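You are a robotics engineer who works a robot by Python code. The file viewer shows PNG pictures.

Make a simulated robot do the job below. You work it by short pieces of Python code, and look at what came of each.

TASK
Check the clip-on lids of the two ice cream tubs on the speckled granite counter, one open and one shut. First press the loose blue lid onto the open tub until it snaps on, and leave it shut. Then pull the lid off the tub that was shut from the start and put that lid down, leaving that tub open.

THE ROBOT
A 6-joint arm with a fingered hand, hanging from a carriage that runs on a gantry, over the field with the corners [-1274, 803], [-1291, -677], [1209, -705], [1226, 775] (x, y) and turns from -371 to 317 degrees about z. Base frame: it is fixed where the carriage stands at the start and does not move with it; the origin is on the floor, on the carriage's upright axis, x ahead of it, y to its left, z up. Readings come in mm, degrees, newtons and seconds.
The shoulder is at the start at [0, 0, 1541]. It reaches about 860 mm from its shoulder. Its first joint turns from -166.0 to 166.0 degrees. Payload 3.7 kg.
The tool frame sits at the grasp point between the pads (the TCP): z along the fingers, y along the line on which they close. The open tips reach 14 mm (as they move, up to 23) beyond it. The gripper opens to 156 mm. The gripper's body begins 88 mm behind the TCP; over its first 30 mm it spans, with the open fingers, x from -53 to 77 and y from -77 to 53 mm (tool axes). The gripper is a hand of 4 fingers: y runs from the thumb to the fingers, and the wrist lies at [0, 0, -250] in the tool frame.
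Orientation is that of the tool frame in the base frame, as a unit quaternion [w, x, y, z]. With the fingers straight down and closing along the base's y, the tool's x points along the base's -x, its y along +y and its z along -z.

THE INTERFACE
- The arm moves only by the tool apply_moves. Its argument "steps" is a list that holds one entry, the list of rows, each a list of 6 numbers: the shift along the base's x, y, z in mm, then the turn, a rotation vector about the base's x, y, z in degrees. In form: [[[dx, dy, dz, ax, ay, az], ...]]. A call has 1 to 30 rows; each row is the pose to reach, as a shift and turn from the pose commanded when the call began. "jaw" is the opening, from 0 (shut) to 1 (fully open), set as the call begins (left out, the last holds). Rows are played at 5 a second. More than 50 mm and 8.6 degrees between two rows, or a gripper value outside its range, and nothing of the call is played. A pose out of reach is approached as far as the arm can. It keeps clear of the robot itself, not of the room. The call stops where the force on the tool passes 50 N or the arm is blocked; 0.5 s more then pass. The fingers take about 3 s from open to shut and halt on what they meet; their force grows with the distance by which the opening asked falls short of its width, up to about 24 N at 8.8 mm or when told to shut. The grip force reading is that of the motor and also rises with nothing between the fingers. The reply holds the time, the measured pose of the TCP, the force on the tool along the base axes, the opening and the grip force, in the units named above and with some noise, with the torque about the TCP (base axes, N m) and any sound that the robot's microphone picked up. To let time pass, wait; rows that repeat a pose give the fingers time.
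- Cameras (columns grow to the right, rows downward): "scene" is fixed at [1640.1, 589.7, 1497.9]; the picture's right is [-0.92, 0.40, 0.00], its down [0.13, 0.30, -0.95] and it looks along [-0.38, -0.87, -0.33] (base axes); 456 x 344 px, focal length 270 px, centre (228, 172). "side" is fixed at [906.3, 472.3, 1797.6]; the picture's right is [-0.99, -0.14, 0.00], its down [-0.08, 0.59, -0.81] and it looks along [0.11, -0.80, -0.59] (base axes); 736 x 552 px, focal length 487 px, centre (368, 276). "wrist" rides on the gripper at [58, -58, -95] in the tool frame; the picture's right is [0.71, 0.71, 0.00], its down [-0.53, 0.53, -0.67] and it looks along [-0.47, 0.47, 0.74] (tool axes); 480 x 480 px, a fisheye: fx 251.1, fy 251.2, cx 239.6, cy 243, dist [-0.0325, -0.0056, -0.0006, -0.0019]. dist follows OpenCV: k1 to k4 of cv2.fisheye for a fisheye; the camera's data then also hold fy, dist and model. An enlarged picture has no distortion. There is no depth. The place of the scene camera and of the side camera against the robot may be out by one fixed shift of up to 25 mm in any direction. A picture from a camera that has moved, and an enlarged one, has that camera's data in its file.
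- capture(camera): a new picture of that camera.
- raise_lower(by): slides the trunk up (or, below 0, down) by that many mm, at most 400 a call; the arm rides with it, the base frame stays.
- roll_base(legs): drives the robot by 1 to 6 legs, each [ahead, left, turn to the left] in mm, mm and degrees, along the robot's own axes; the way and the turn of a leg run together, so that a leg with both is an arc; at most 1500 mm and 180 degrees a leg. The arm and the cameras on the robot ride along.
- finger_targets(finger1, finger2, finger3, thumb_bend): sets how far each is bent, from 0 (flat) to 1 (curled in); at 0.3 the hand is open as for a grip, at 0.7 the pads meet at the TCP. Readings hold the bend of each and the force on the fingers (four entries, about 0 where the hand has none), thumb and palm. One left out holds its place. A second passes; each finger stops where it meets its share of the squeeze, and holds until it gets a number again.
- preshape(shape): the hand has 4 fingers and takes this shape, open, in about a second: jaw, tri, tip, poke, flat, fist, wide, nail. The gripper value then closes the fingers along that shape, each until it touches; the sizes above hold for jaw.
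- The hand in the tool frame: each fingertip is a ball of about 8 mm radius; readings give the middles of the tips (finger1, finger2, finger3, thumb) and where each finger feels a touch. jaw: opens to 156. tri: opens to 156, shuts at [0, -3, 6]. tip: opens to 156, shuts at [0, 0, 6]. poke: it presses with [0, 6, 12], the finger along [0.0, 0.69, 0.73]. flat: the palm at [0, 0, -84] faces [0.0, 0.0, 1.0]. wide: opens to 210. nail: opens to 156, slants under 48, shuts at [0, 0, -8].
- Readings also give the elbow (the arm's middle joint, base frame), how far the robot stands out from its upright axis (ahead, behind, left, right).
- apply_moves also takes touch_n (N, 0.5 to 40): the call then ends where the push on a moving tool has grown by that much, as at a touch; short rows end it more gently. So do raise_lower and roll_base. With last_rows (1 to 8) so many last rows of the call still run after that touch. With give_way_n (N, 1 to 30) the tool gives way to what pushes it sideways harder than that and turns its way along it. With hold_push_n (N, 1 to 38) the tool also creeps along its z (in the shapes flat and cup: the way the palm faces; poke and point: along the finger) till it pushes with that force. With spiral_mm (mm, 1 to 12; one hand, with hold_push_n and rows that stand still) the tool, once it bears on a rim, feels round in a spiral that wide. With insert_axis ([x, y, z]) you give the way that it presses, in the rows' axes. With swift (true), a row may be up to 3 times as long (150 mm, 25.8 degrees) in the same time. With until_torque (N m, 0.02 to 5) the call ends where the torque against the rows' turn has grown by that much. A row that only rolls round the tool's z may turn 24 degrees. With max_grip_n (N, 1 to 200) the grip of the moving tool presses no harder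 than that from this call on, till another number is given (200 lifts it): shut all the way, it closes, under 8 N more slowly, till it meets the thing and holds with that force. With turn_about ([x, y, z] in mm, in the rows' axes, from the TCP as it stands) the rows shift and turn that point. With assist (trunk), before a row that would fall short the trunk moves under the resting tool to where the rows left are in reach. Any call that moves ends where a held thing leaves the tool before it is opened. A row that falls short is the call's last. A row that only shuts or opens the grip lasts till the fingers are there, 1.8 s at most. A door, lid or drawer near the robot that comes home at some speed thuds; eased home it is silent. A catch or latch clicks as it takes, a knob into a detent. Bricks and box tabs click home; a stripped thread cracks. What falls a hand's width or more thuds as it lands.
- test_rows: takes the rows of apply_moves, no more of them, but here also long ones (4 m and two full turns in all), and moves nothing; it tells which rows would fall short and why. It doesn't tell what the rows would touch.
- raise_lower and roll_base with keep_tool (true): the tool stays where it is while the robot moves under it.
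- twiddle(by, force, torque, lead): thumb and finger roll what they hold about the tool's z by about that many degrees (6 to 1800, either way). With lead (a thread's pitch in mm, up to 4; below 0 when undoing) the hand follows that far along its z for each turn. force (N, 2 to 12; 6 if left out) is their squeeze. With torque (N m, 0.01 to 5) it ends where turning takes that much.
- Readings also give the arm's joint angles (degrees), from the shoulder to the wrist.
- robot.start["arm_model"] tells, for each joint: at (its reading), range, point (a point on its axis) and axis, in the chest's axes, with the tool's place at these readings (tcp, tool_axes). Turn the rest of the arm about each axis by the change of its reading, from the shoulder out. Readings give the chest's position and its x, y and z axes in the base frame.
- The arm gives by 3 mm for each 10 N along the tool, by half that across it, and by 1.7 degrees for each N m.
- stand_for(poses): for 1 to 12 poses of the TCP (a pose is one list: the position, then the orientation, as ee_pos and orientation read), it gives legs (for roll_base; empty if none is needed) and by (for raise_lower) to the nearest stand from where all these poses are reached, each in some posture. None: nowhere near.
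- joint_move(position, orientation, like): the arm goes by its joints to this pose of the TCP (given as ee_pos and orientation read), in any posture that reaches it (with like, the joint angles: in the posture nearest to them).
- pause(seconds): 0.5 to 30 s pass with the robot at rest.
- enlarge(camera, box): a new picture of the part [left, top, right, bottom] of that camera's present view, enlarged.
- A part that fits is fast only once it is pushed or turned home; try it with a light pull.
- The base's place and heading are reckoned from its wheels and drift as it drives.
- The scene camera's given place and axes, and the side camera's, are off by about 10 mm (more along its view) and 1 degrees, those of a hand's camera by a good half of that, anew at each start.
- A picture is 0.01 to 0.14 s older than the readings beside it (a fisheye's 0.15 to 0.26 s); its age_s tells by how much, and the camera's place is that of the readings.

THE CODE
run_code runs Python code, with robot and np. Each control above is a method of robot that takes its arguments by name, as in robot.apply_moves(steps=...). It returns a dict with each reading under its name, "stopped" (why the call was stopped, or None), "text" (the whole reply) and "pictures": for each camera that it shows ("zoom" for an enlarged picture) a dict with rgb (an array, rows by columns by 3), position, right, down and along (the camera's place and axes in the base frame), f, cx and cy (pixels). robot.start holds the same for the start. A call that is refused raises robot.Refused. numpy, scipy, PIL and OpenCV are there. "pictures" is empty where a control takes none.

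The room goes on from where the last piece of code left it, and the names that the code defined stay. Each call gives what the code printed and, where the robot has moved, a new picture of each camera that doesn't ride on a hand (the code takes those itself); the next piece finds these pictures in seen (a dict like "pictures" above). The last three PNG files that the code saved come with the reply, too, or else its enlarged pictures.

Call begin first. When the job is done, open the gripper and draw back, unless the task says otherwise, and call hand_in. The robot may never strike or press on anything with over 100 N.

Request:
begin()

```text
The code runs in /workdir/runs/start0.
clock: 0.0
ee_pos: [500.3, -80.2, 1135.6]
orientation: [0.0, 0.0, 1.0, 0.0]
contact_force: [0.2, -0.6, -0.2]
moment: [0.01, 0.0, 0.03]
gripper_width: 156.0
grip_force: 0.1
shape: jaw
bend: [0.3, 0.3, 0.3, 0.3]
finger forces: [0.1, 0.1, 0.0, 0.1, 0.1, 0.0]
fingertips: [[85.8, 0.1, 6.3], [0.8, 86.2, 6.0], [-86.5, 0.1, 5.7], [0.4, -85.5, 6.6]]
joint angles: [9.1, 41.2, 0.0, 73.1, 0.0, -114.3, -99.1]
elbow: [247.3, -39.9, 1309.6]
trunk travel left (down, up): [-608.0, 71.0]
robot x, y, heading: [-1.9, 2.3, -0.0]
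stands out: [595.0, 94.0, 94.0, 175.0]
chest position: [-0.2, -0.2, 1540.2]
chest axes: [[1.0, 0.0, 0.0], [0.0, 1.0, 0.0], [0.0, 0.0, 1.0]]
at 0 s; pictures: scene, side
```

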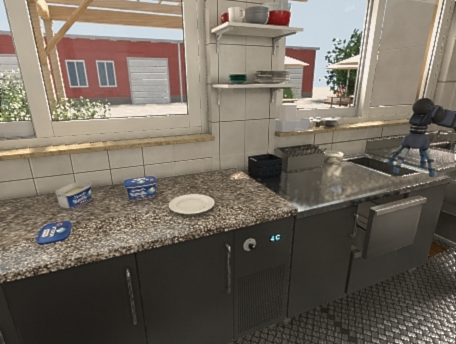

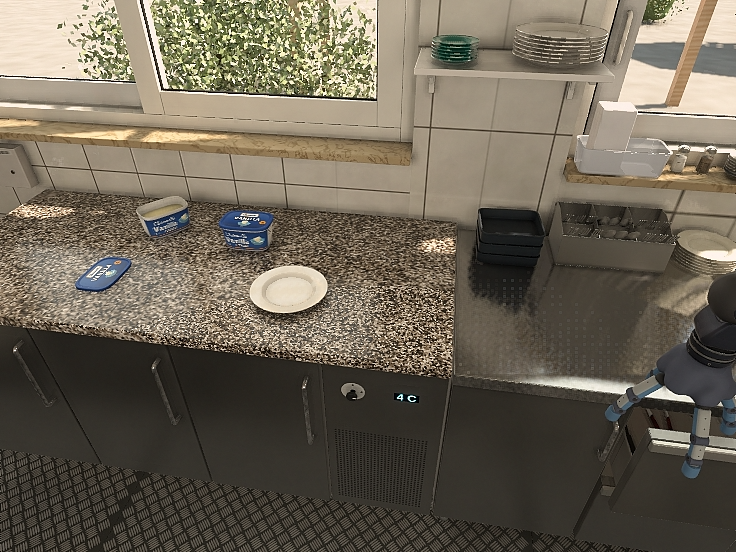

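```python
import numpy as np, json
from PIL import Image
s=robot.start
for k,v in s.items():
    if k not in('pictures','text'): print(k,v)
for k,p in s['pictures'].items():
    print(k,{a:b for a,b in p.items() if a!='rgb'})
r=robot.enlarge(camera='side',box=[60,180,300,320])
Image.fromarray(r['pictures']['zoom']['rgb']).save('z1.png')
print({a:b for a,b in r['pictures']['zoom'].items() if a!='rgb'}, r['pictures']['zoom']['rgb'].shape)
z1=r['pictures']['zoom']
r=robot.enlarge(camera='scene',box=[20,160,180,260])
Image.fromarray(r['pictures']['zoom']['rgb']).save('z2.png')
z2=r['pictures']['zoom']
r=robot.capture(camera='wrist')
Image.fromarray(r['pictures']['wrist']['rgb']).save('w.png')
print({a:b for a,b in r['pictures']['wrist'].items() if a!='rgb'})
```

```text
stopped None
clock 0.0
ee_pos [500.3, -80.2, 1135.6]
orientation [0.0, 0.0, 1.0, 0.0]
contact_force [0.2, -0.6, -0.2]
moment [0.01, 0.0, 0.03]
gripper_width 156.0
grip_force 0.1
shape jaw
bend [0.3, 0.3, 0.3, 0.3]
finger forces [0.1, 0.1, 0.0, 0.1, 0.1, 0.0]
fingertips [[85.8, 0.1, 6.3], [0.8, 86.2, 6.0], [-86.5, 0.1, 5.7], [0.4, -85.5, 6.6]]
joint angles [9.1, 41.2, 0.0, 73.1, 0.0, -114.3, -99.1]
elbow [247.3, -39.9, 1309.6]
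trunk travel left (down, up) [-608.0, 71.0]
robot x, y, heading [-1.9, 2.3, -0.0]
stands out [595.0, 94.0, 94.0, 175.0]
chest position [-0.2, -0.2, 1540.2]
chest axes [[1.0, 0.0, 0.0], [0.0, 1.0, 0.0], [0.0, 0.0, 1.0]]
arm_model {'at': [9.1, 41.24, 0.0, 73.1, 0.01, -114.34, -99.11], 'range': [[-164.0, 164.0], [-66.0, 124.0], [0.0, 0.0], [2.0, 147.0], [-84.0, 84.0], [-115.0, 115.0], [-172.0, 172.0]], 'point': [[0.0, 0.0, 98.4], [0.0, 0.0, 0.0], [66.3, -10.6, -76.5], [247.0, -39.6, -232.0], [434.4, -69.6, -184.7], [500.2, -80.1, -154.5], [500.2, -80.1, -224.5]], 'axis': [[0.0, 0.0, -1.0], [-0.1581, -0.9874, 0.0], [0.0, 0.0, 0.0], [-0.1581, -0.9874, 0.0], [0.407, -0.0652, -0.9111], [-0.1583, -0.9874, -0.0001], [0.0002, 0.0, -1.0]], 'slides': [False, False, False, False, False, False, False], 'tcp': [500.3, -80.1, -404.9], 'tool_axes': [[-1.0, -0.0001, -0.0002], [-0.0001, 1.0, 0.0], [0.0002, 0.0, -1.0]]}
scene {'position': array([1640.1,  589.7, 1497.9]), 'right': array([-0.9152,  0.4031,  0.    ]), 'down': array([ 0.1313,  0.2981, -0.9455]), 'along': array([-0.3811, -0.8653, -0.3257]), 'f': 269.7, 'cx': 228.0, 'cy': 172.0, 'age_s': 0.04}
wrist {'position': array([ 442.9, -138.2, 1231.9]), 'right': array([-7.080e-01,  7.062e-01,  2.000e-04]), 'down': array([0.5258, 0.5268, 0.6678]), 'along': array([ 0.4715,  0.4729, -0.7443]), 'f': 251.1, 'cx': 239.6, 'cy': 243.0, 'fy': 251.2, 'dist': array([-0.0325, -0.0056, -0.0006, -0.0019]), 'model': 'fisheye', 'age_s': 0.2}
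side {'position': array([ 906.3,  472.3, 1797.6]), 'right': array([-0.9901, -0.1407,  0.    ]), 'down': array([-0.0834,  0.5868, -0.8054]), 'along': array([ 0.1133, -0.7974, -0.5927]), 'f': 487.2, 'cx': 368.0, 'cy': 276.0, 'age_s': 0.033}
{'position': array([ 906.3,  472.3, 1797.6]), 'right': array([-0.9901, -0.1407,  0.    ]), 'down': array([-0.0834,  0.5868, -0.8054]), 'along': array([ 0.1133, -0.7974, -0.5927]), 'f': 1494.0, 'cx': 944.5, 'cy': 355.7, 'age_s': 0.033} (552, 736, 3)
{'position': array([ 442.9, -138.2, 1231.9]), 'right': array([-7.080e-01,  7.062e-01,  2.000e-04]), 'down': array([0.5258, 0.5268, 0.6678]), 'along': array([ 0.4715,  0.4729, -0.7443]), 'f': 251.1, 'cx': 239.6, 'cy': 243.0, 'fy': 251.2, 'dist': array([-0.0325, -0.0056, -0.0006, -0.0019]), 'model': 'fisheye', 'age_s': 0.2}
at 0 s; pictures: z1.png, z2.png, w.png
```

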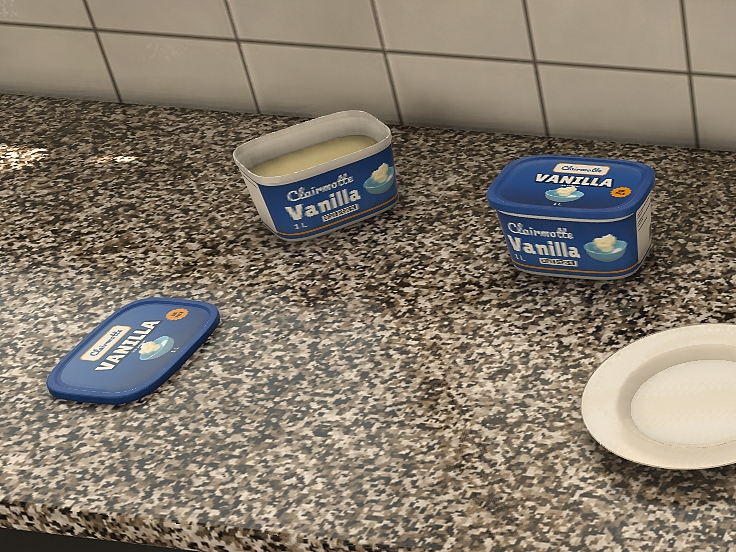

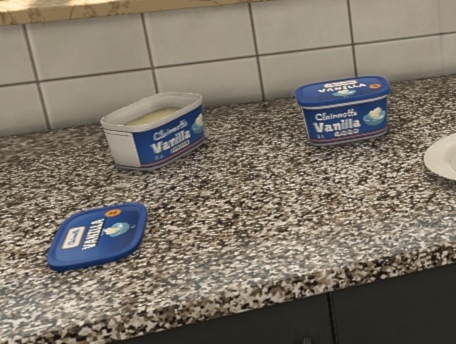

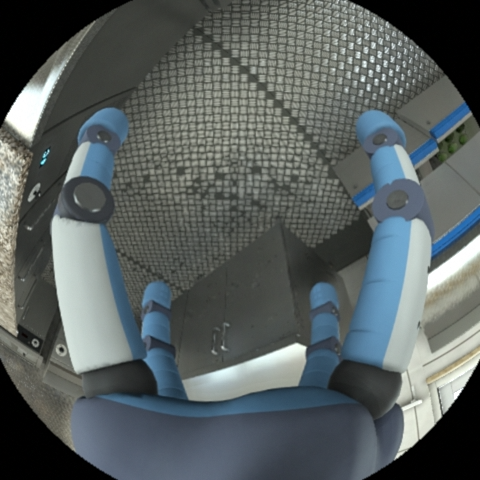

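```python
import cv2
from scipy.spatial.transform import Rotation as Rot
def ray(p,u,v):
    if p.get('model')=='fisheye':
        K=np.array([[p['f'],0,p['cx']],[0,p['fy'],p['cy']],[0,0,1.]])
        x=(u-p['cx'])/p['f'];y=(v-p['cy'])/p['fy']; td=np.hypot(x,y); k=p['dist']; t=td
        for i in range(30):
            t=td/(1+k[0]*t**2+k[1]*t**4+k[2]*t**6+k[3]*t**8)
        d=np.array([x/td*np.sin(t),y/td*np.sin(t),np.cos(t)]) if td>1e-9 else np.array([0,0,1.])
    else:
        d=np.array([(u-p['cx'])/p['f'],(v-p['cy'])/p['f'],1.])
    w=d[0]*np.array(p['right'])+d[1]*np.array(p['down'])+d[2]*np.array(p['along'])
    return np.array(p['position'],float),w/np.linalg.norm(w)
def proj(p,X):
    X=np.atleast_2d(np.array(X,float))-p['position']
    x=X@p['right'];y=X@p['down'];z=X@p['along']
    if p.get('model')=='fisheye':
        r=np.hypot(x,y);t=np.arctan2(r,z);k=p['dist']
        td=t*(1+k[0]*t**2+k[1]*t**4+k[2]*t**6+k[3]*t**8)
        return np.c_[p['cx']+p['f']*td*x/r,p['cy']+p['fy']*td*y/r]
    return np.c_[p['cx']+p['f']*x/z,p['cy']+p['f']*y/z]
def tri(*rs):
    A=np.zeros((3,3));b=np.zeros(3)
    for o,d in rs:
        M=np.eye(3)-np.outer(d,d);A+=M;b+=M@o
    X=np.linalg.solve(A,b)
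    return X,[round(float(np.linalg.norm(np.cross(X-o,d))),1) for o,d in rs]
def onz(p,u,v,z):
    o,d=ray(p,u,v);return o+d*(z-o[2])/d[2]
np.set_printoptions(precision=1,suppress=True)
print('lid orange',tri(ray(z1,177,314),ray(z2,112,213)))
print('lid label',tri(ray(z1,105,343),ray(z2,73,237)))
print('shut label',tri(ray(z1,581,169),ray(z2,342,83)))
print('shut bowl side',tri(ray(z1,605,247),ray(z2,375,117)))
print('open bowl side',tri(ray(z1,379,180),ray(z2,198,124)))
print('open centre',tri(ray(z1,312,143),ray(z2,152,109)))
for z in (880,900,920):
    print(z,onz(z1,133,350,z),onz(z2,97,237,z))
```

```text
lid orange (array([1910. , -720.6,  873.8]), [5.7, 5.7])
lid label (array([1953.3, -657.9,  875.8]), [5.7, 5.7])
shut label (array([1519.8, -937.8,  963.1]), [4.8, 4.8])
shut bowl side (array([1472.2, -858.4,  912.3]), [5.3, 5.3])
open bowl side (array([1789.6, -972.2,  907.6]), [5.1, 5.1])
open centre (array([1861. , -970.2,  952.1]), [5.8, 5.8])
880 [1920.1 -653.2  880. ] [1913.8 -623.6  880. ]
900 [1898.  -628.7  900. ] [1905.  -584.4  900. ]
920 [1875.9 -604.1  920. ] [1896.1 -545.1  920. ]
at 0 s; pictures: none, as the robot has not moved
```

```python
def q_of(R):
    x,y,z,w=Rot.from_matrix(R).as_quat();return [float(w),float(x),float(y),float(z)]
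def R_of(q): return Rot.from_quat([q[1],q[2],q[3],q[0]]).as_matrix()
for name,P in [('lid',[1930,-670,885]),('open',[1860,-970,950]),('shut',[1510,-900,950])]:
    for tilt in (0,10,20,30,40):
        d=np.array([P[0]-1209,P[1]+705,0.]);d/=np.linalg.norm(d)
        ax=np.cross([0,0,-1.],d)
        R=Rot.from_rotvec(ax*np.radians(tilt)).as_matrix()@R_of([0,0,1,0])
        try:
            r=robot.stand_for(poses=[P+q_of(R)])
            print(name,tilt,r['text'])
        except Exception as e: print(name,tilt,e)
```

```text
lid 0 legs: None
by: None
lid 10 legs: None
by: None
lid 20 legs: None
by: None
lid 30 legs: None
by: None
lid 40 legs: [[1203.1, -701.6, 0.0]]
by: -400.0
open 0 legs: None
by: None
open 10 legs: None
by: None
open 20 legs: None
by: None
open 30 legs: None
by: None
open 40 legs: [[1203.1, -701.6, 0.0]]
by: -400.0
shut 0 legs: [[1130.6, -700.8, 0.0]]
by: -100.0
shut 10 legs: [[1125.0, -675.0, 0.0]]
by: -100.0
shut 20 legs: [[1053.1, -699.9, 0.0]]
by: -100.0
shut 30 legs: [[1050.0, -675.0, 0.0]]
by: -100.0
shut 40 legs: [[1050.0, -525.0, 0.0]]
by: -200.0
at 0 s; pictures: scene, side
```

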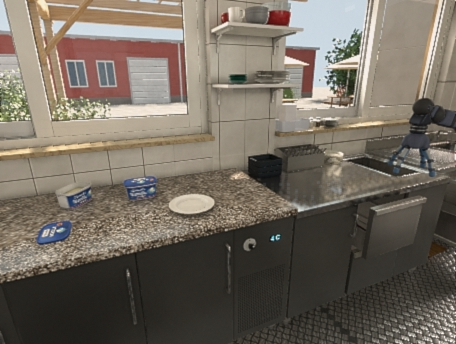

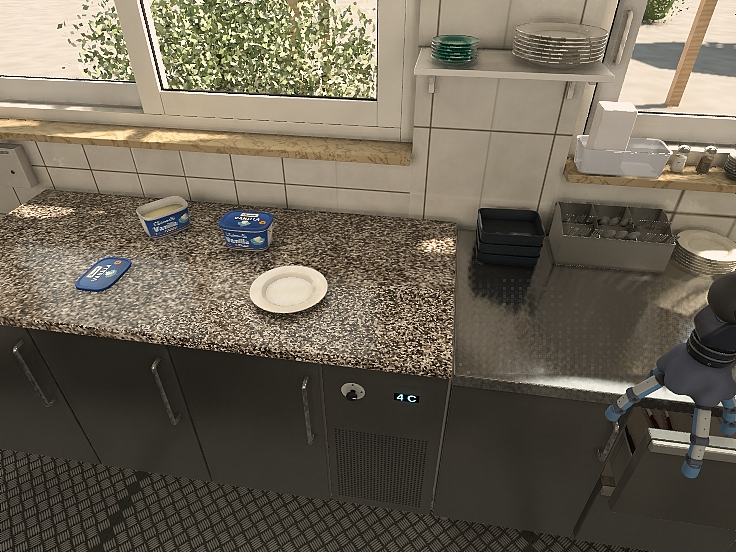

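```python
w0=s['pictures']['wrist']
print(onz(w0,280,222,0),onz(w0,185,290,0),onz(w0,370,225,0),onz(w0,335,165,0))
print('edge',[onz(s['pictures']['side'],u,v,900) for u,v in [(0,318),(200,342),(452,372)]])
print('back',[onz(s['pictures']['side'],u,v,900) for u,v in [(50,190),(250,207),(455,223)]])
sd=s['pictures']['side'];sc=s['pictures']['scene']
print('counter corner',tri(ray(sd,453,373),ray(sc,297,211)))
print('shelf',tri(ray(sd,416,72),ray(sc,216,87)))
print('tips',proj(sd,[[586,-80,1129],[500,6,1129],[500,-166,1129]]),proj(sc,[[586,-80,1129],[500,6,1129],[500,-166,1129],[414,-80,1129]]))
r=robot.enlarge(camera='side',box=[576,330,736,500]);Image.fromarray(r['pictures']['zoom']['rgb']).save('z1.png');zz1=r['pictures']['zoom']
r=robot.enlarge(camera='scene',box=[356,90,456,190]);Image.fromarray(r['pictures']['zoom']['rgb']).save('z2.png');zz2=r['pictures']['zoom']
print(proj(zz1,[[586,-80,1129],[500,6,1129],[500,-166,1129]]),proj(zz2,[[586,-80,1129],[500,6,1129],[500,-166,1129],[414,-80,1129]]))
```

```text
[922.4 697.7   0. ] [1907.5  694.8    0. ] [ 472.5 1159.2    0. ] [438.1 606.9   0. ]
edge [array([2064., -396.,  900.]), array([1473.4, -383.8,  900. ]), array([ 818.1, -371.1,  900. ])]
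back [array([ 2448.9, -1139.8,   900. ]), array([ 1590.6, -1115. ,   900. ]), array([  809.6, -1102.9,   900. ])]
counter corner (array([ 811.1, -410.2,  855. ]), [0.1, 0.1])
shelf (array([  985.9, -1066.8,  1438.6]), [13.9, 13.9])
tips [[608.3 422.8]
 [683.7 477.6]
 [647.  388.2]] [[398.1 174.6]
 [433.7 178.4]
 [392.9 166.2]
 [425.  169.3]]
[[321.5 301.2]
 [566.1 479.2]
 [447.1 188.9]] [[257.  291.2]
 [379.3 304.1]
 [238.9 262. ]
 [349.3 272.7]]
at 0 s; pictures: z1.png, z2.png
```

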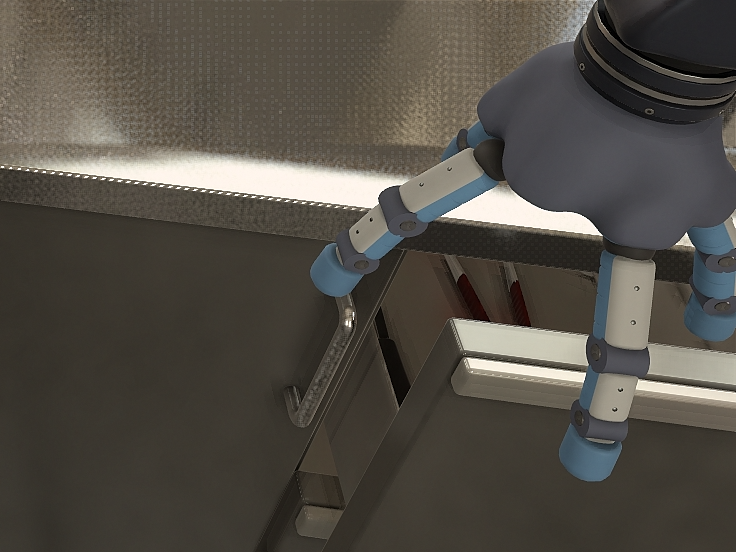

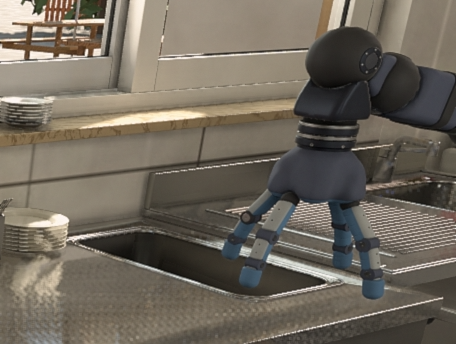

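```python
def brief(r):
    print({k:r.get(k) for k in ('stopped','ee_pos','orientation','contact_force','moment','gripper_width','grip_force','bend','finger forces')})
r=robot.roll_base(legs=[[1190,0,0],[0,-450,0]])
print(r['text'])
def wcap(name=None):
    p=robot.capture(camera='wrist')['pictures']['wrist']
    if name: Image.fromarray(p['rgb']).resize((960,960),Image.BICUBIC).save(name)
    return p
w1=wcap('w.png')
```

```text
clock: 8.4
ee_pos: [1689.1, -521.8, 1135.4]
orientation: [0.001, -0.006, 1.0, 0.0]
contact_force: [0.3, 0.3, -1.0]
moment: [0.02, 0.01, -0.02]
gripper_width: 156.0
grip_force: 0.1
shape: jaw
bend: [0.3, 0.3, 0.3, 0.3]
finger forces: [0.0, 0.0, 0.0, 0.0, 0.0, 0.0]
fingertips: [[85.8, 0.1, 6.3], [0.8, 86.2, 6.0], [-86.5, 0.1, 5.7], [0.4, -85.5, 6.6]]
joint angles: [9.1, 41.2, 0.0, 73.1, 0.0, -114.3, -99.1]
elbow: [1435.8, -484.4, 1306.9]
trunk travel left (down, up): [-608.0, 71.0]
robot x, y, heading: [1187.0, -449.4, 0.5]
stands out: [595.0, 94.0, 94.0, 175.0]
chest position: [1187.2, -447.9, 1540.3]
chest axes: [[0.9999, 0.0124, 0.0], [-0.0124, 0.9999, 0.0], [0.0, 0.0, 1.0]]
at 8 s; pictures: scene, side, w.png
```

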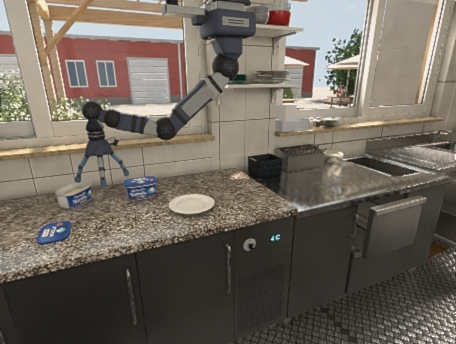

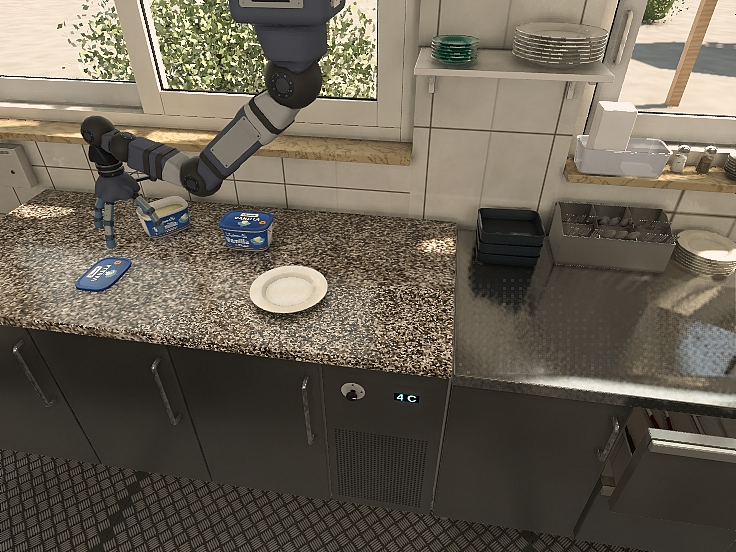

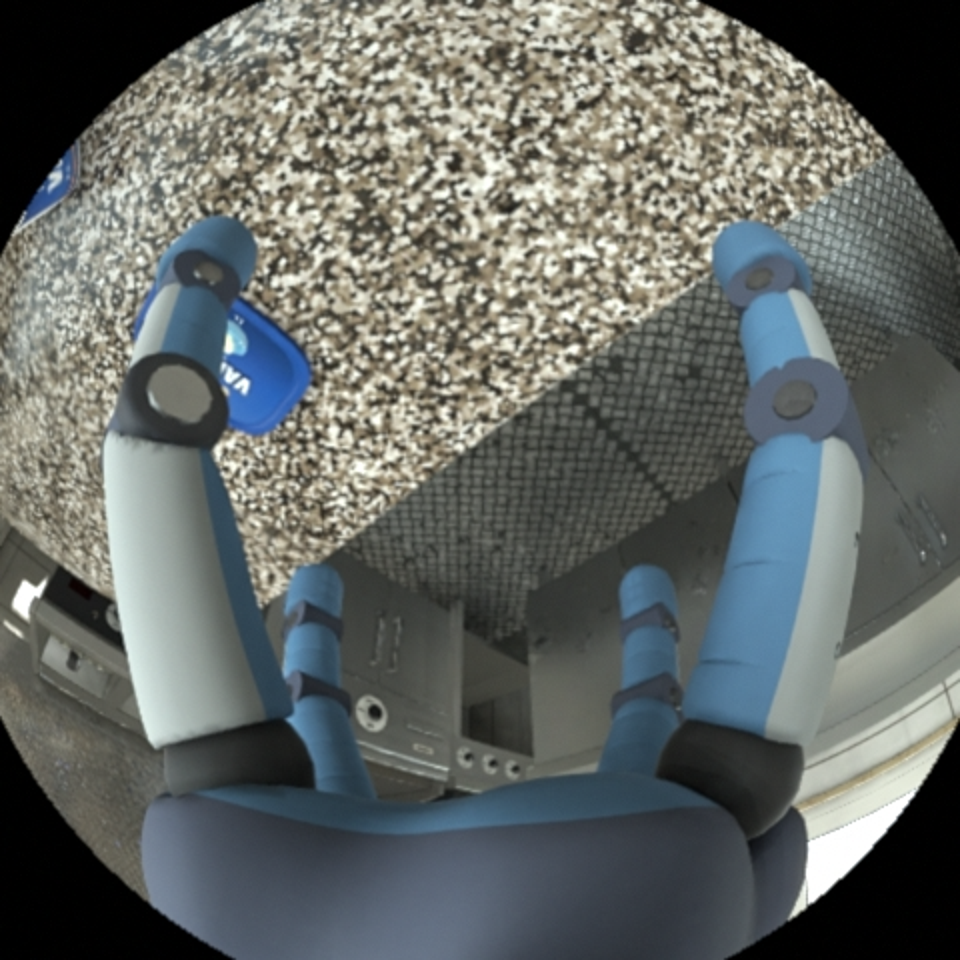

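```python
r=robot.roll_base(legs=[[40,-280,0]])
print(r['text'])
w2=wcap('w.png')
print(w2['position'])
```

```text
clock: 10.4
ee_pos: [1710.2, -775.8, 1135.7]
orientation: [0.001, -0.006, 1.0, 0.0]
contact_force: [0.5, 0.2, 0.9]
moment: [0.0, 0.0, 0.01]
gripper_width: 156.0
grip_force: 0.1
shape: jaw
bend: [0.3, 0.3, 0.3, 0.3]
finger forces: [0.0, 0.0, 0.0, 0.1, 0.0, 0.0]
fingertips: [[85.8, 0.1, 6.3], [0.8, 86.2, 6.0], [-86.5, 0.1, 5.7], [0.4, -85.5, 6.6]]
joint angles: [9.1, 41.2, 0.0, 73.1, 0.0, -114.3, -99.1]
elbow: [1454.8, -736.1, 1308.6]
trunk travel left (down, up): [-608.0, 71.0]
robot x, y, heading: [1208.9, -700.7, 0.8]
stands out: [595.0, 94.0, 94.0, 175.0]
chest position: [1208.9, -703.2, 1541.2]
chest axes: [[0.9999, 0.0123, 0.0], [-0.0123, 0.9999, 0.0001], [0.0, -0.0001, 1.0]]
cut short: leg 1
[1653.  -834.3 1231.9]
at 10 s; pictures: scene, side, w.png
```

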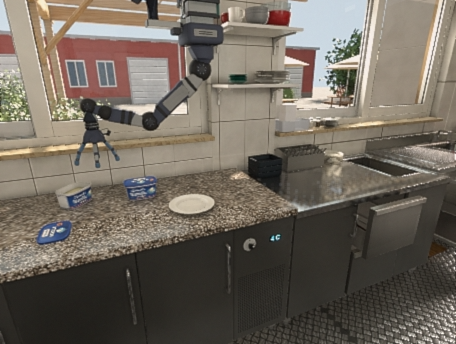

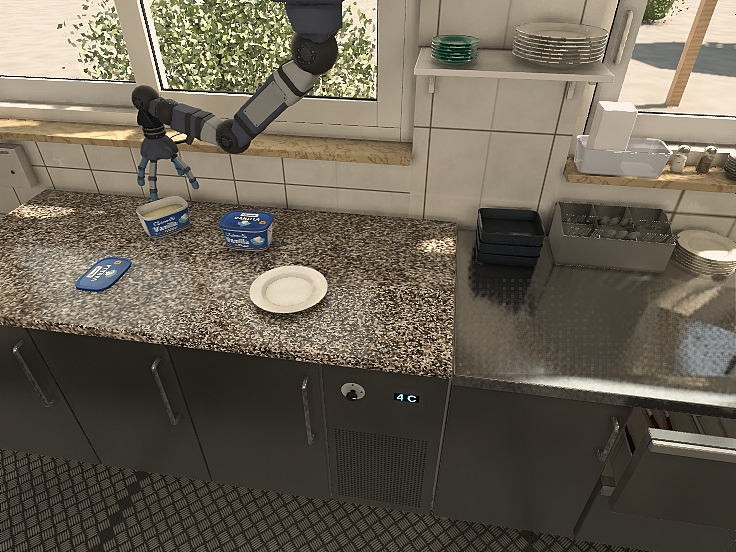

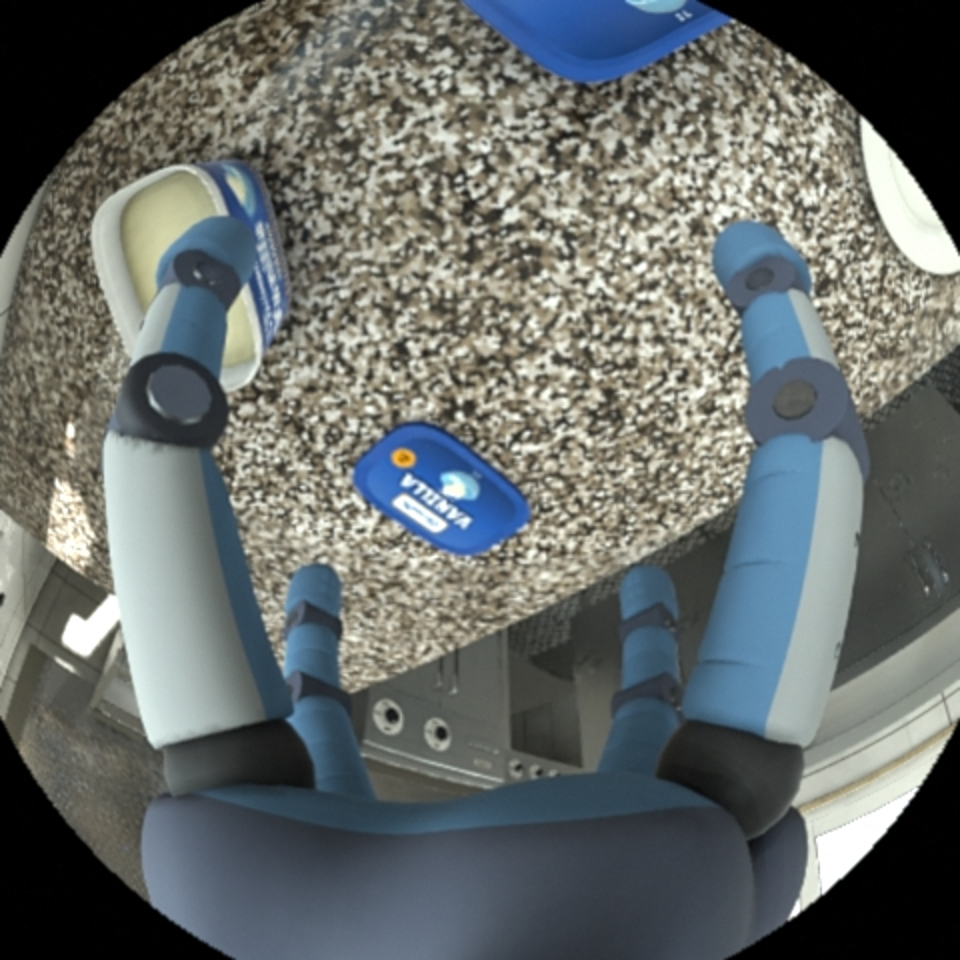

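```python
print('bowl',tri(ray(w1,232/2,338/2),ray(w2,458/2,484/2)))
print('V',tri(ray(w1,245/2,386/2),ray(w2,465/2,521/2)))
print('orange',tri(ray(w2,403/2,458/2),ray(z1,177,314)),tri(ray(w2,403/2,458/2),ray(z2,112,213)))
print('label',tri(ray(w2,420/2,513/2),ray(z1,105,343)),tri(ray(w2,420/2,513/2),ray(z2,73,237)))
for z in (850,870,890): print(z,onz(w2,440/2,490/2,z),onz(w2,175/2,280/2,z+80))
```

```text
bowl (array([1894.8, -615.8,  865.4]), [1.3, 1.3])
V (array([1921.4, -580.3,  873.7]), [0.7, 0.7])
orange (array([1884.5, -690.5,  903. ]), [0.8, 0.8]) (array([1898.7, -682.7,  885. ]), [2.1, 2.1])
label (array([1929.1, -634. ,  899.9]), [3.0, 3.0]) (array([1941.4, -625.6,  884.5]), [2.7, 2.7])
850 [1925.8 -613.3  850. ] [1859.3 -926.7  930. ]
870 [1911.5 -624.9  870. ] [1845.7 -920.6  950. ]
890 [1897.2 -636.4  890. ] [1832.  -914.4  970. ]
at 10 s; pictures: none, as the robot has not moved
```

```python
ims=[]
def zoom(cam,box):
    return robot.enlarge(camera=cam,box=[int(b) for b in box])['pictures']['zoom']
for sh in ['tri','tip','nail','wide','flat','fist','poke','jaw']:
    r=robot.preshape(shape=sh)
    print(sh,r['bend'],r['fingertips'],r['gripper_width'])
    ims.append(zoom('scene',[55,95,155,170])['rgb'])
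Image.fromarray(np.vstack([np.hstack(ims[:4]),np.hstack(ims[4:])])).save('z1.png')
```

```text
tri [0.3, 0.3, 0.3, 0.3] [[85.8, 0.1, 6.3], [0.8, 86.2, 6.0], [-86.5, 0.1, 5.7], [0.4, -85.5, 6.6]] 156.0
tip [0.08, 0.3, 0.09, 0.2] [[109.6, -0.4, -7.1], [0.8, 86.2, 6.0], [-110.2, -0.4, -8.1], [0.4, -85.5, 6.6]] 156.1
nail [0.02, 0.3, 0.05, 0.3] [[113.9, 0.2, -11.4], [0.8, 86.2, 6.0], [-113.6, 0.0, -10.2], [0.4, -85.5, 6.6]] 155.9
wide [0.06, 0.07, 0.05, 0.0] [[113.9, 0.2, -11.4], [-0.4, 111.7, -11.1], [-113.6, 0.0, -10.2], [0.0, -112.2, -13.0]] 208.9
flat [0.57, 0.56, 0.57, 0.77] [[25.1, 4.3, 16.5], [-1.2, 28.1, 16.1], [-24.9, 3.1, 16.4], [-0.2, 21.8, -3.4]] 0.0
fist [0.88, 0.78, 0.88, 1.0] [[-12.5, 4.5, -25.0], [-4.0, 0.1, -9.7], [16.5, -8.3, -23.1], [0.4, 18.6, -37.1]] 0.0
poke [0.76, 0.61, 0.77, 1.0] [[21.8, 0.1, -28.5], [-1.2, 33.7, -11.2], [-21.8, 0.2, -30.5], [-0.1, 31.3, -23.0]] 0.0
jaw [0.32, 0.31, 0.32, 0.31] [[81.0, 0.7, 7.2], [-0.5, 84.0, 6.6], [-81.7, 0.2, 7.0], [0.2, -80.8, 8.5]] 153.9
at 18 s; pictures: scene, side, z1.png
```

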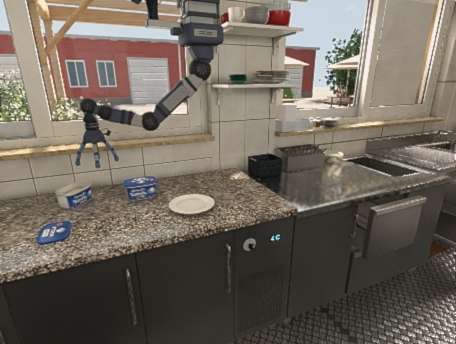

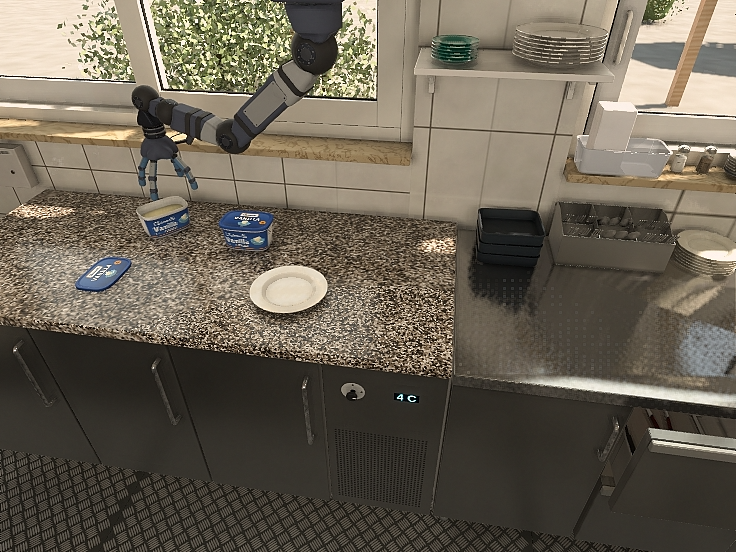

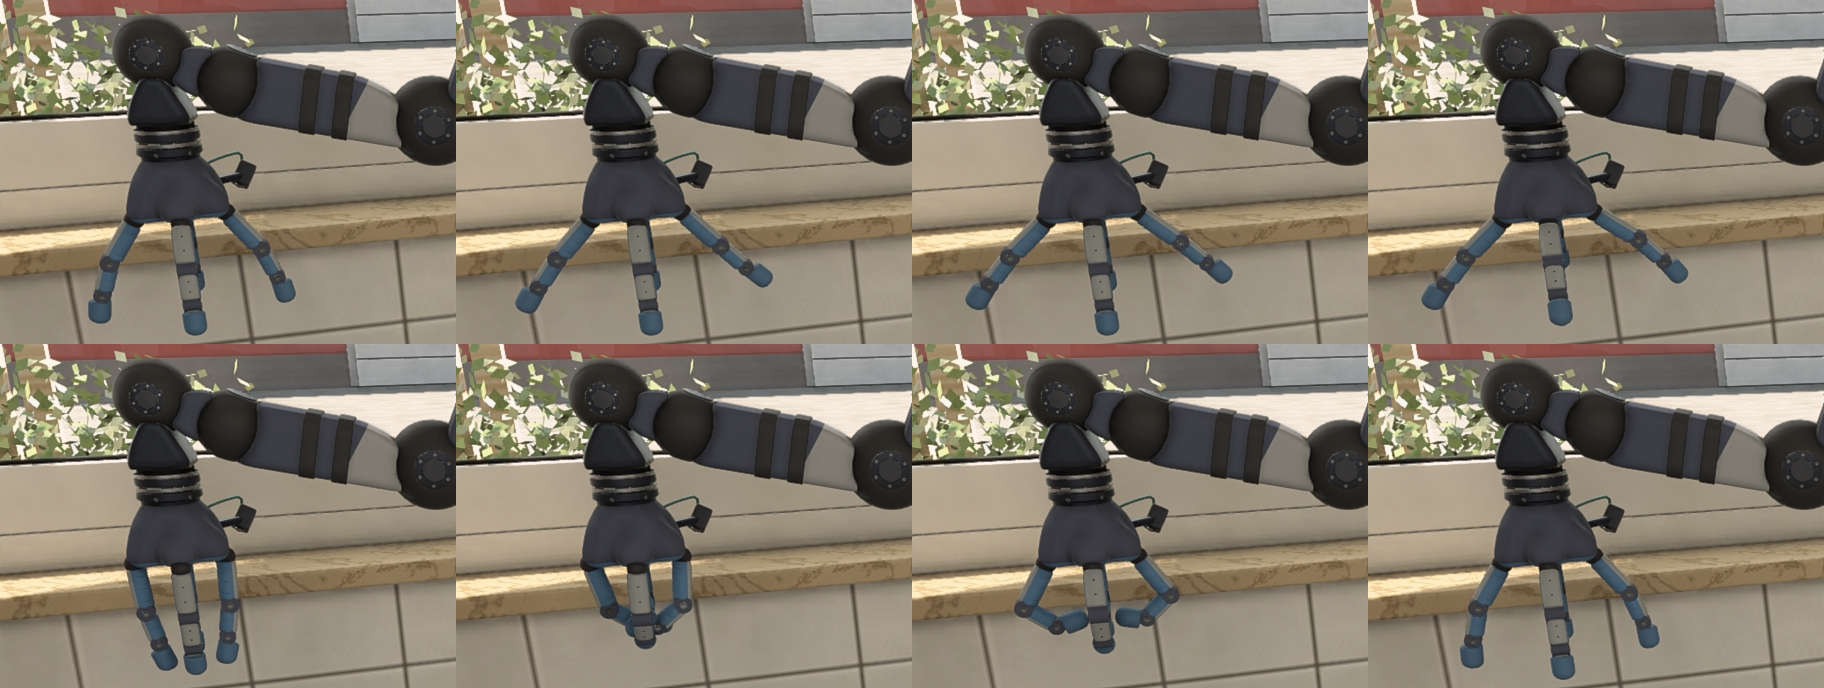

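```python
Z=[[[0,0,0,0,0,0]]*5]
for j in (1,0.85,0.75,0.6,0.4,0.2,0.0,1.0):
    r=robot.apply_moves(steps=[[[0]*6]*10],jaw=j)
    print(j,r['bend'],r['fingertips'],r['gripper_width'])
for b in (0,0.1,0.2,0.3,0.4,0.5,0.6,0.7,0.8,0.9,1.0):
    r=robot.finger_targets(finger1=b)
    r=robot.pause(seconds=0.5)
    print(b,r['bend'],r['fingertips'][0])
r=robot.preshape(shape='jaw');r=robot.pause(seconds=1.0)
print(r['text'])
```

```text
1 [0.3, 0.3, 0.3, 0.3] [[84.9, 0.2, 5.8], [-0.3, 86.2, 6.0], [-84.9, 0.2, 6.4], [-0.2, -86.1, 6.4]] 155.6
0.85 [0.36, 0.36, 0.36, 0.36] [[74.3, 0.8, 6.3], [-0.3, 74.0, 5.6], [-74.2, 0.0, 5.9], [-0.1, -74.3, 5.7]] 131.5
0.75 [0.4, 0.4, 0.4, 0.4] [[66.2, 0.0, 5.6], [-0.4, 65.6, 6.4], [-66.9, 0.2, 5.8], [0.4, -66.8, 6.2]] 116.4
0.6 [0.46, 0.46, 0.46, 0.46] [[54.0, 0.2, 6.1], [0.4, 54.9, 5.8], [-54.8, 0.0, 6.1], [0.4, -56.1, 6.9]] 93.4
0.4 [0.54, 0.54, 0.54, 0.54] [[39.1, 0.2, 5.6], [0.3, 39.5, 6.3], [-39.6, 0.5, 4.9], [-0.2, -38.9, 5.2]] 61.6
0.2 [0.62, 0.62, 0.62, 0.62] [[23.3, -0.9, 6.2], [-0.2, 23.1, 6.4], [-23.5, 0.0, 6.7], [-0.2, -23.1, 6.8]] 30.7
0.0 [0.7, 0.7, 0.7, 0.7] [[7.4, 0.6, 6.5], [0.0, 8.2, 6.5], [-7.3, -0.3, 7.1], [-0.1, -5.0, 7.3]] 0.0
1.0 [0.3, 0.3, 0.3, 0.31] [[85.0, 0.8, 6.9], [0.6, 85.0, 6.2], [-85.5, 0.1, 7.4], [-0.1, -86.2, 5.8]] 155.0
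0 [0.0, 0.3, 0.3, 0.17] [118.0, -0.2, -14.9]
0.1 [0.0, 0.3, 0.3, 0.17] [115.9, 0.0, -12.1]
0.2 [0.1, 0.3, 0.3, 0.22] [107.7, 0.3, -6.1]
0.3 [0.3, 0.3, 0.3, 0.29] [86.3, -0.3, 6.0]
0.4 [0.39, 0.3, 0.3, 0.31] [68.3, 0.5, 7.6]
0.5 [0.5, 0.3, 0.3, 0.31] [47.6, -0.5, 5.3]
0.6 [0.6, 0.3, 0.3, 0.32] [28.4, 0.0, 6.0]
0.7 [0.69, 0.3, 0.3, 0.32] [8.6, -0.3, 6.8]
0.8 [0.8, 0.3, 0.3, 0.33] [-8.0, 0.2, -8.0]
0.9 [0.9, 0.3, 0.3, 0.33] [-17.8, 1.0, -27.3]
1.0 [1.0, 0.3, 0.3, 0.33] [-19.8, 0.0, -46.3]
clock: 61.5
ee_pos: [1710.2, -776.1, 1135.7]
orientation: [0.001, -0.006, 1.0, 0.0]
contact_force: [0.0, 0.4, 0.6]
mean force: [-0.09, 0.28, 0.03]
moment: [-0.06, 0.02, -0.01]
gripper_width: 155.2
grip_force: 0.1
shape: jaw
bend: [0.3, 0.3, 0.3, 0.28]
finger forces: [0.0, 0.0, 0.0, 0.1, 0.0, 0.0]
fingertips: [[86.2, 0.8, 5.3], [0.0, 85.6, 7.7], [-86.0, 0.4, 6.3], [-0.6, -85.7, 6.5]]
joint angles: [9.1, 41.2, 0.0, 73.1, 0.0, -114.3, -99.1]
elbow: [1454.8, -736.1, 1308.6]
trunk travel left (down, up): [-608.0, 71.0]
robot x, y, heading: [1208.9, -700.9, 0.8]
stands out: [595.0, 94.0, 94.0, 175.0]
chest position: [1208.9, -703.4, 1541.2]
chest axes: [[0.9999, 0.0123, 0.0], [-0.0123, 0.9999, 0.0], [0.0, 0.0, 1.0]]
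at 61 s; pictures: scene, side
```

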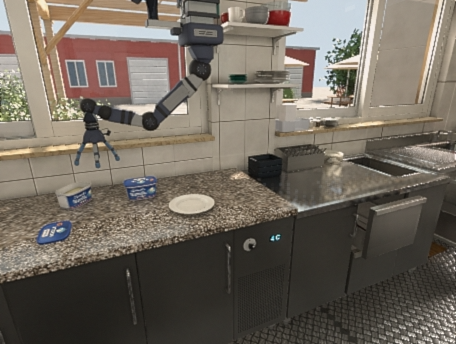

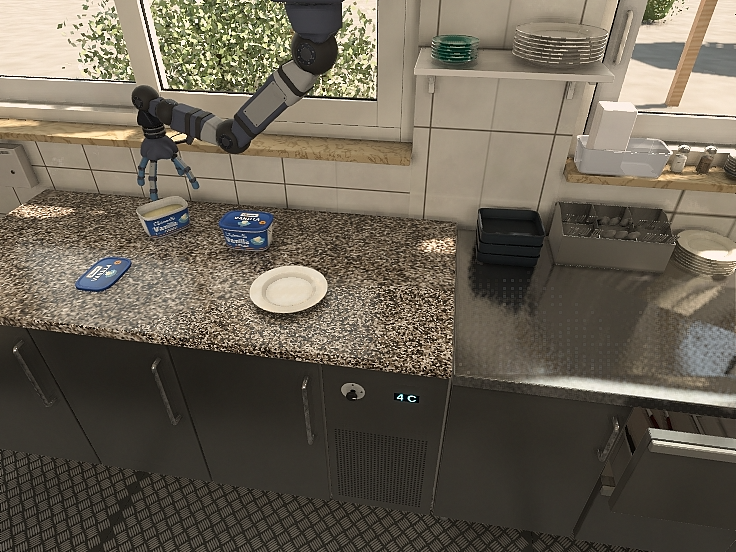

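```python
last={'r':r}
def state():
    r=robot.pause(seconds=0.5); last['r']=r; return r
def pose():
    r=last['r']; return np.array(r['ee_pos'],float),R_of(r['orientation'])
R0=R_of([0,0,1,0])
def Rz(a): return Rot.from_euler('z',a,degrees=True).as_matrix()
def Rtool(yaw,tilt=0,bearing=0):
    d=np.array([np.cos(np.radians(bearing)),np.sin(np.radians(bearing)),0]);ax=np.cross([0,0,-1.],d)
    return Rot.from_rotvec(ax*np.radians(tilt)).as_matrix()@Rz(yaw)@R0
def rows_to(P,R,step=25,astep=6,P0=None,Rs=None):
    if P0 is None: P0,Rs=pose()
    dp=np.array(P,float)-P0; rv=np.degrees(Rot.from_matrix(R@Rs.T).as_rotvec())
    n=int(max(1,np.ceil(np.linalg.norm(dp)/step),np.ceil(np.linalg.norm(rv)/astep)))
    return [[float(x) for x in np.r_[dp*k/n,rv*k/n]] for k in range(1,n+1)]
def goto(P,R=None,step=25,astep=6,**kw):
    if R is None: R=pose()[1]
    while True:
        rows=rows_to(P,R,step,astep)
        r=robot.apply_moves(steps=[rows[:30]],**kw); last['r']=r
        if r['stopped'] or len(rows)<=30: break
    if r['stopped']: print('STOPPED',r['stopped'])
    return r
def show(r=None):
    r=r or last['r']
    print('pos',r['ee_pos'],'F',r['contact_force'],'M',r['moment'],'w',r['gripper_width'],'gf',r['grip_force'],'ff',r['finger forces'],'elbow',r['elbow'],'J',r['joint angles'],'stop',r['stopped'])
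    extra=[l for l in r['text'].split('\n') if l.split(':')[0] not in ('clock','ee_pos','orientation','contact_force','moment','gripper_width','grip_force','shape','bend','finger forces','fingertips','joint angles','elbow','trunk travel left (down, up)','robot x, y, heading','stands out','chest position','chest axes')]
    if extra: print('   ',extra)
def test(P,R):
    rows=rows_to(P,R,1e9,1e9)
    return robot.test_rows(steps=[rows])['text']
r=robot.raise_lower(by=-150,keep_tool=True);last['r']=r;show()
print(r['chest position'])
print(test([1720,-860,1100],Rtool(-64)))
r=goto([1720,-860,1100],Rtool(-64));show()
state()
w3=wcap('w.png')
```

```text
pos [1710.4, -776.1, 1135.7] F [-0.1, 0.6, -0.5] M [0.02, 0.01, 0.03] w 155.2 gf 0.0 ff [0.0, 0.1, 0.1, 0.0, 0.1, 0.1] elbow [1458.6, -741.1, 1308.6] J [9.1, 41.5, 0.0, 73.5, 0.0, -115.0, -99.1] stop None
    ['out of reach, approached as far as the arm can: row 1']
[1208.5, -702.9, 1537.2]
every row is in reach
fingertips at the last pose, as now bent (base frame): [[1682.0, -782.0, 1094.0], [1797.0, -822.0, 1093.0], [1758.0, -937.0, 1094.0], [1643.0, -897.0, 1094.0]]
pos [1720.7, -859.9, 1099.5] F [-0.4, 0.1, 1.0] M [0.02, -0.01, 0.0] w 155.2 gf 0.0 ff [0.0, 0.1, 0.1, 0.1, 0.1, 0.1] elbow [1468.2, -779.3, 1330.2] J [17.8, 45.9, 0.0, 56.9, 1.4, -102.7, -44.5] stop None
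    ["joints allow a turn about the tool's z of: [210.0, -130.0]"]
at 65 s; pictures: scene, side, w.png
```

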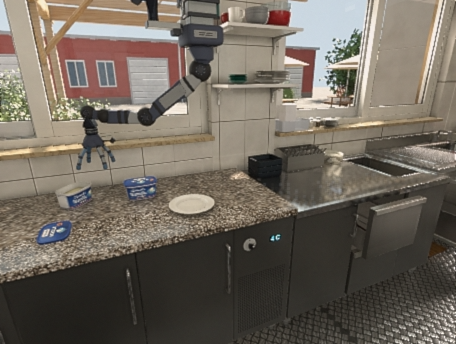

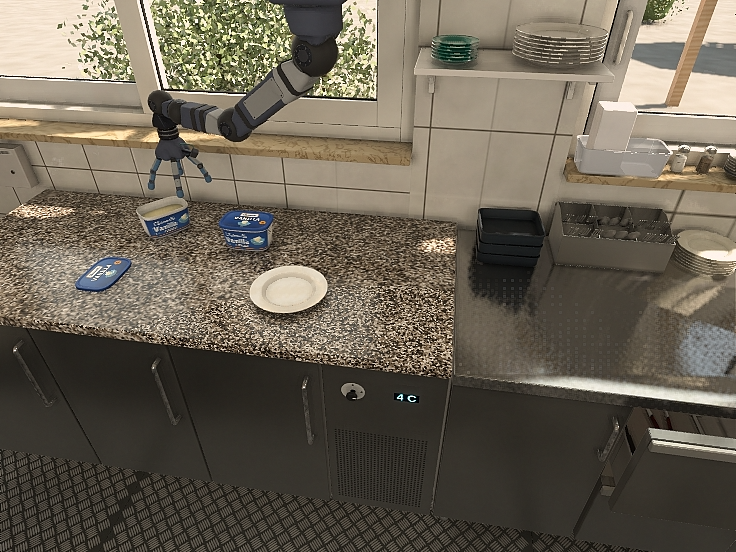

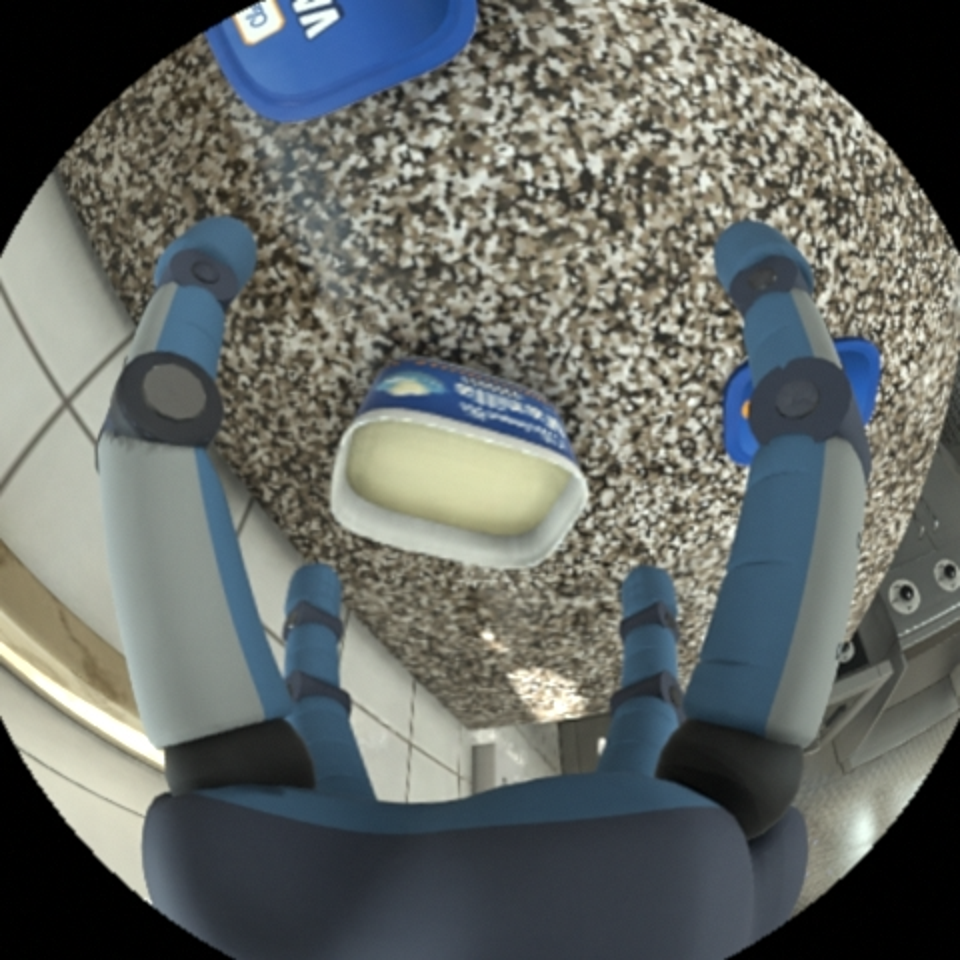

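```python
def save(p,name,sc=1):
    im=Image.fromarray(p['rgb'])
    if sc!=1: im=im.resize((int(im.width*sc),int(im.height*sc)),Image.BICUBIC)
    im.save(name)
def wzoom(X,half=80,w=None):
    w=w or wcap()
    u,v=proj(w,X)[0]
    u=np.clip(u,half,480-half);v=np.clip(v,half,480-half)
    return zoom('wrist',[u-half,v-half,u+half,v+half])
A1=zoom('wrist',[150,150,310,310]);save(A1,'a1.png',2)
print({a:b for a,b in A1.items() if a!='rgb'},A1['rgb'].shape)
r=goto([1770,-880,1060],Rtool(-64,10,-19));show();
r=robot.raise_lower(by=-100,keep_tool=True);last['r']=r;show();print(r['chest position'])
state()
w4=wcap('w.png')
A2=wzoom([1850,-930,950],95,w4);save(A2,'a2.png',2)
```

```text
{'position': array([1643.4, -833.6, 1196.2]), 'right': array([0.3, 0.9, 0. ]), 'down': array([ 0.7, -0.2,  0.7]), 'along': array([ 0.6, -0.2, -0.7]), 'f': 684.4, 'cx': 271.1, 'cy': 282.0, 'age_s': 0.201} (480, 480, 3)
pos [1769.5, -878.5, 1061.2] F [1.1, 0.7, -0.2] M [-0.05, 0.02, -0.03] w 155.2 gf 0.0 ff [0.0, 0.0, 0.0, 0.1, 0.0, 0.0] elbow [1476.9, -781.3, 1339.5] J [17.5, 49.1, 0.0, 41.2, 3.8, -80.4, -46.4] stop None
    ["joints allow a turn about the tool's z of: [220.0, -130.0]"]
pos [1769.5, -878.7, 1061.5] F [-0.5, -0.1, 0.8] M [0.0, 0.01, 0.02] w 155.2 gf 0.1 ff [0.0, 0.0, 0.0, 0.0, 0.1, 0.1] elbow [1520.9, -756.9, 1308.7] J [11.0, 61.9, 0.0, 37.1, 66.3, -88.1, -102.5] stop None
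[1209.6, -703.3, 1436.1]
at 69 s; pictures: scene, side, a1.png, w.png, a2.png
```

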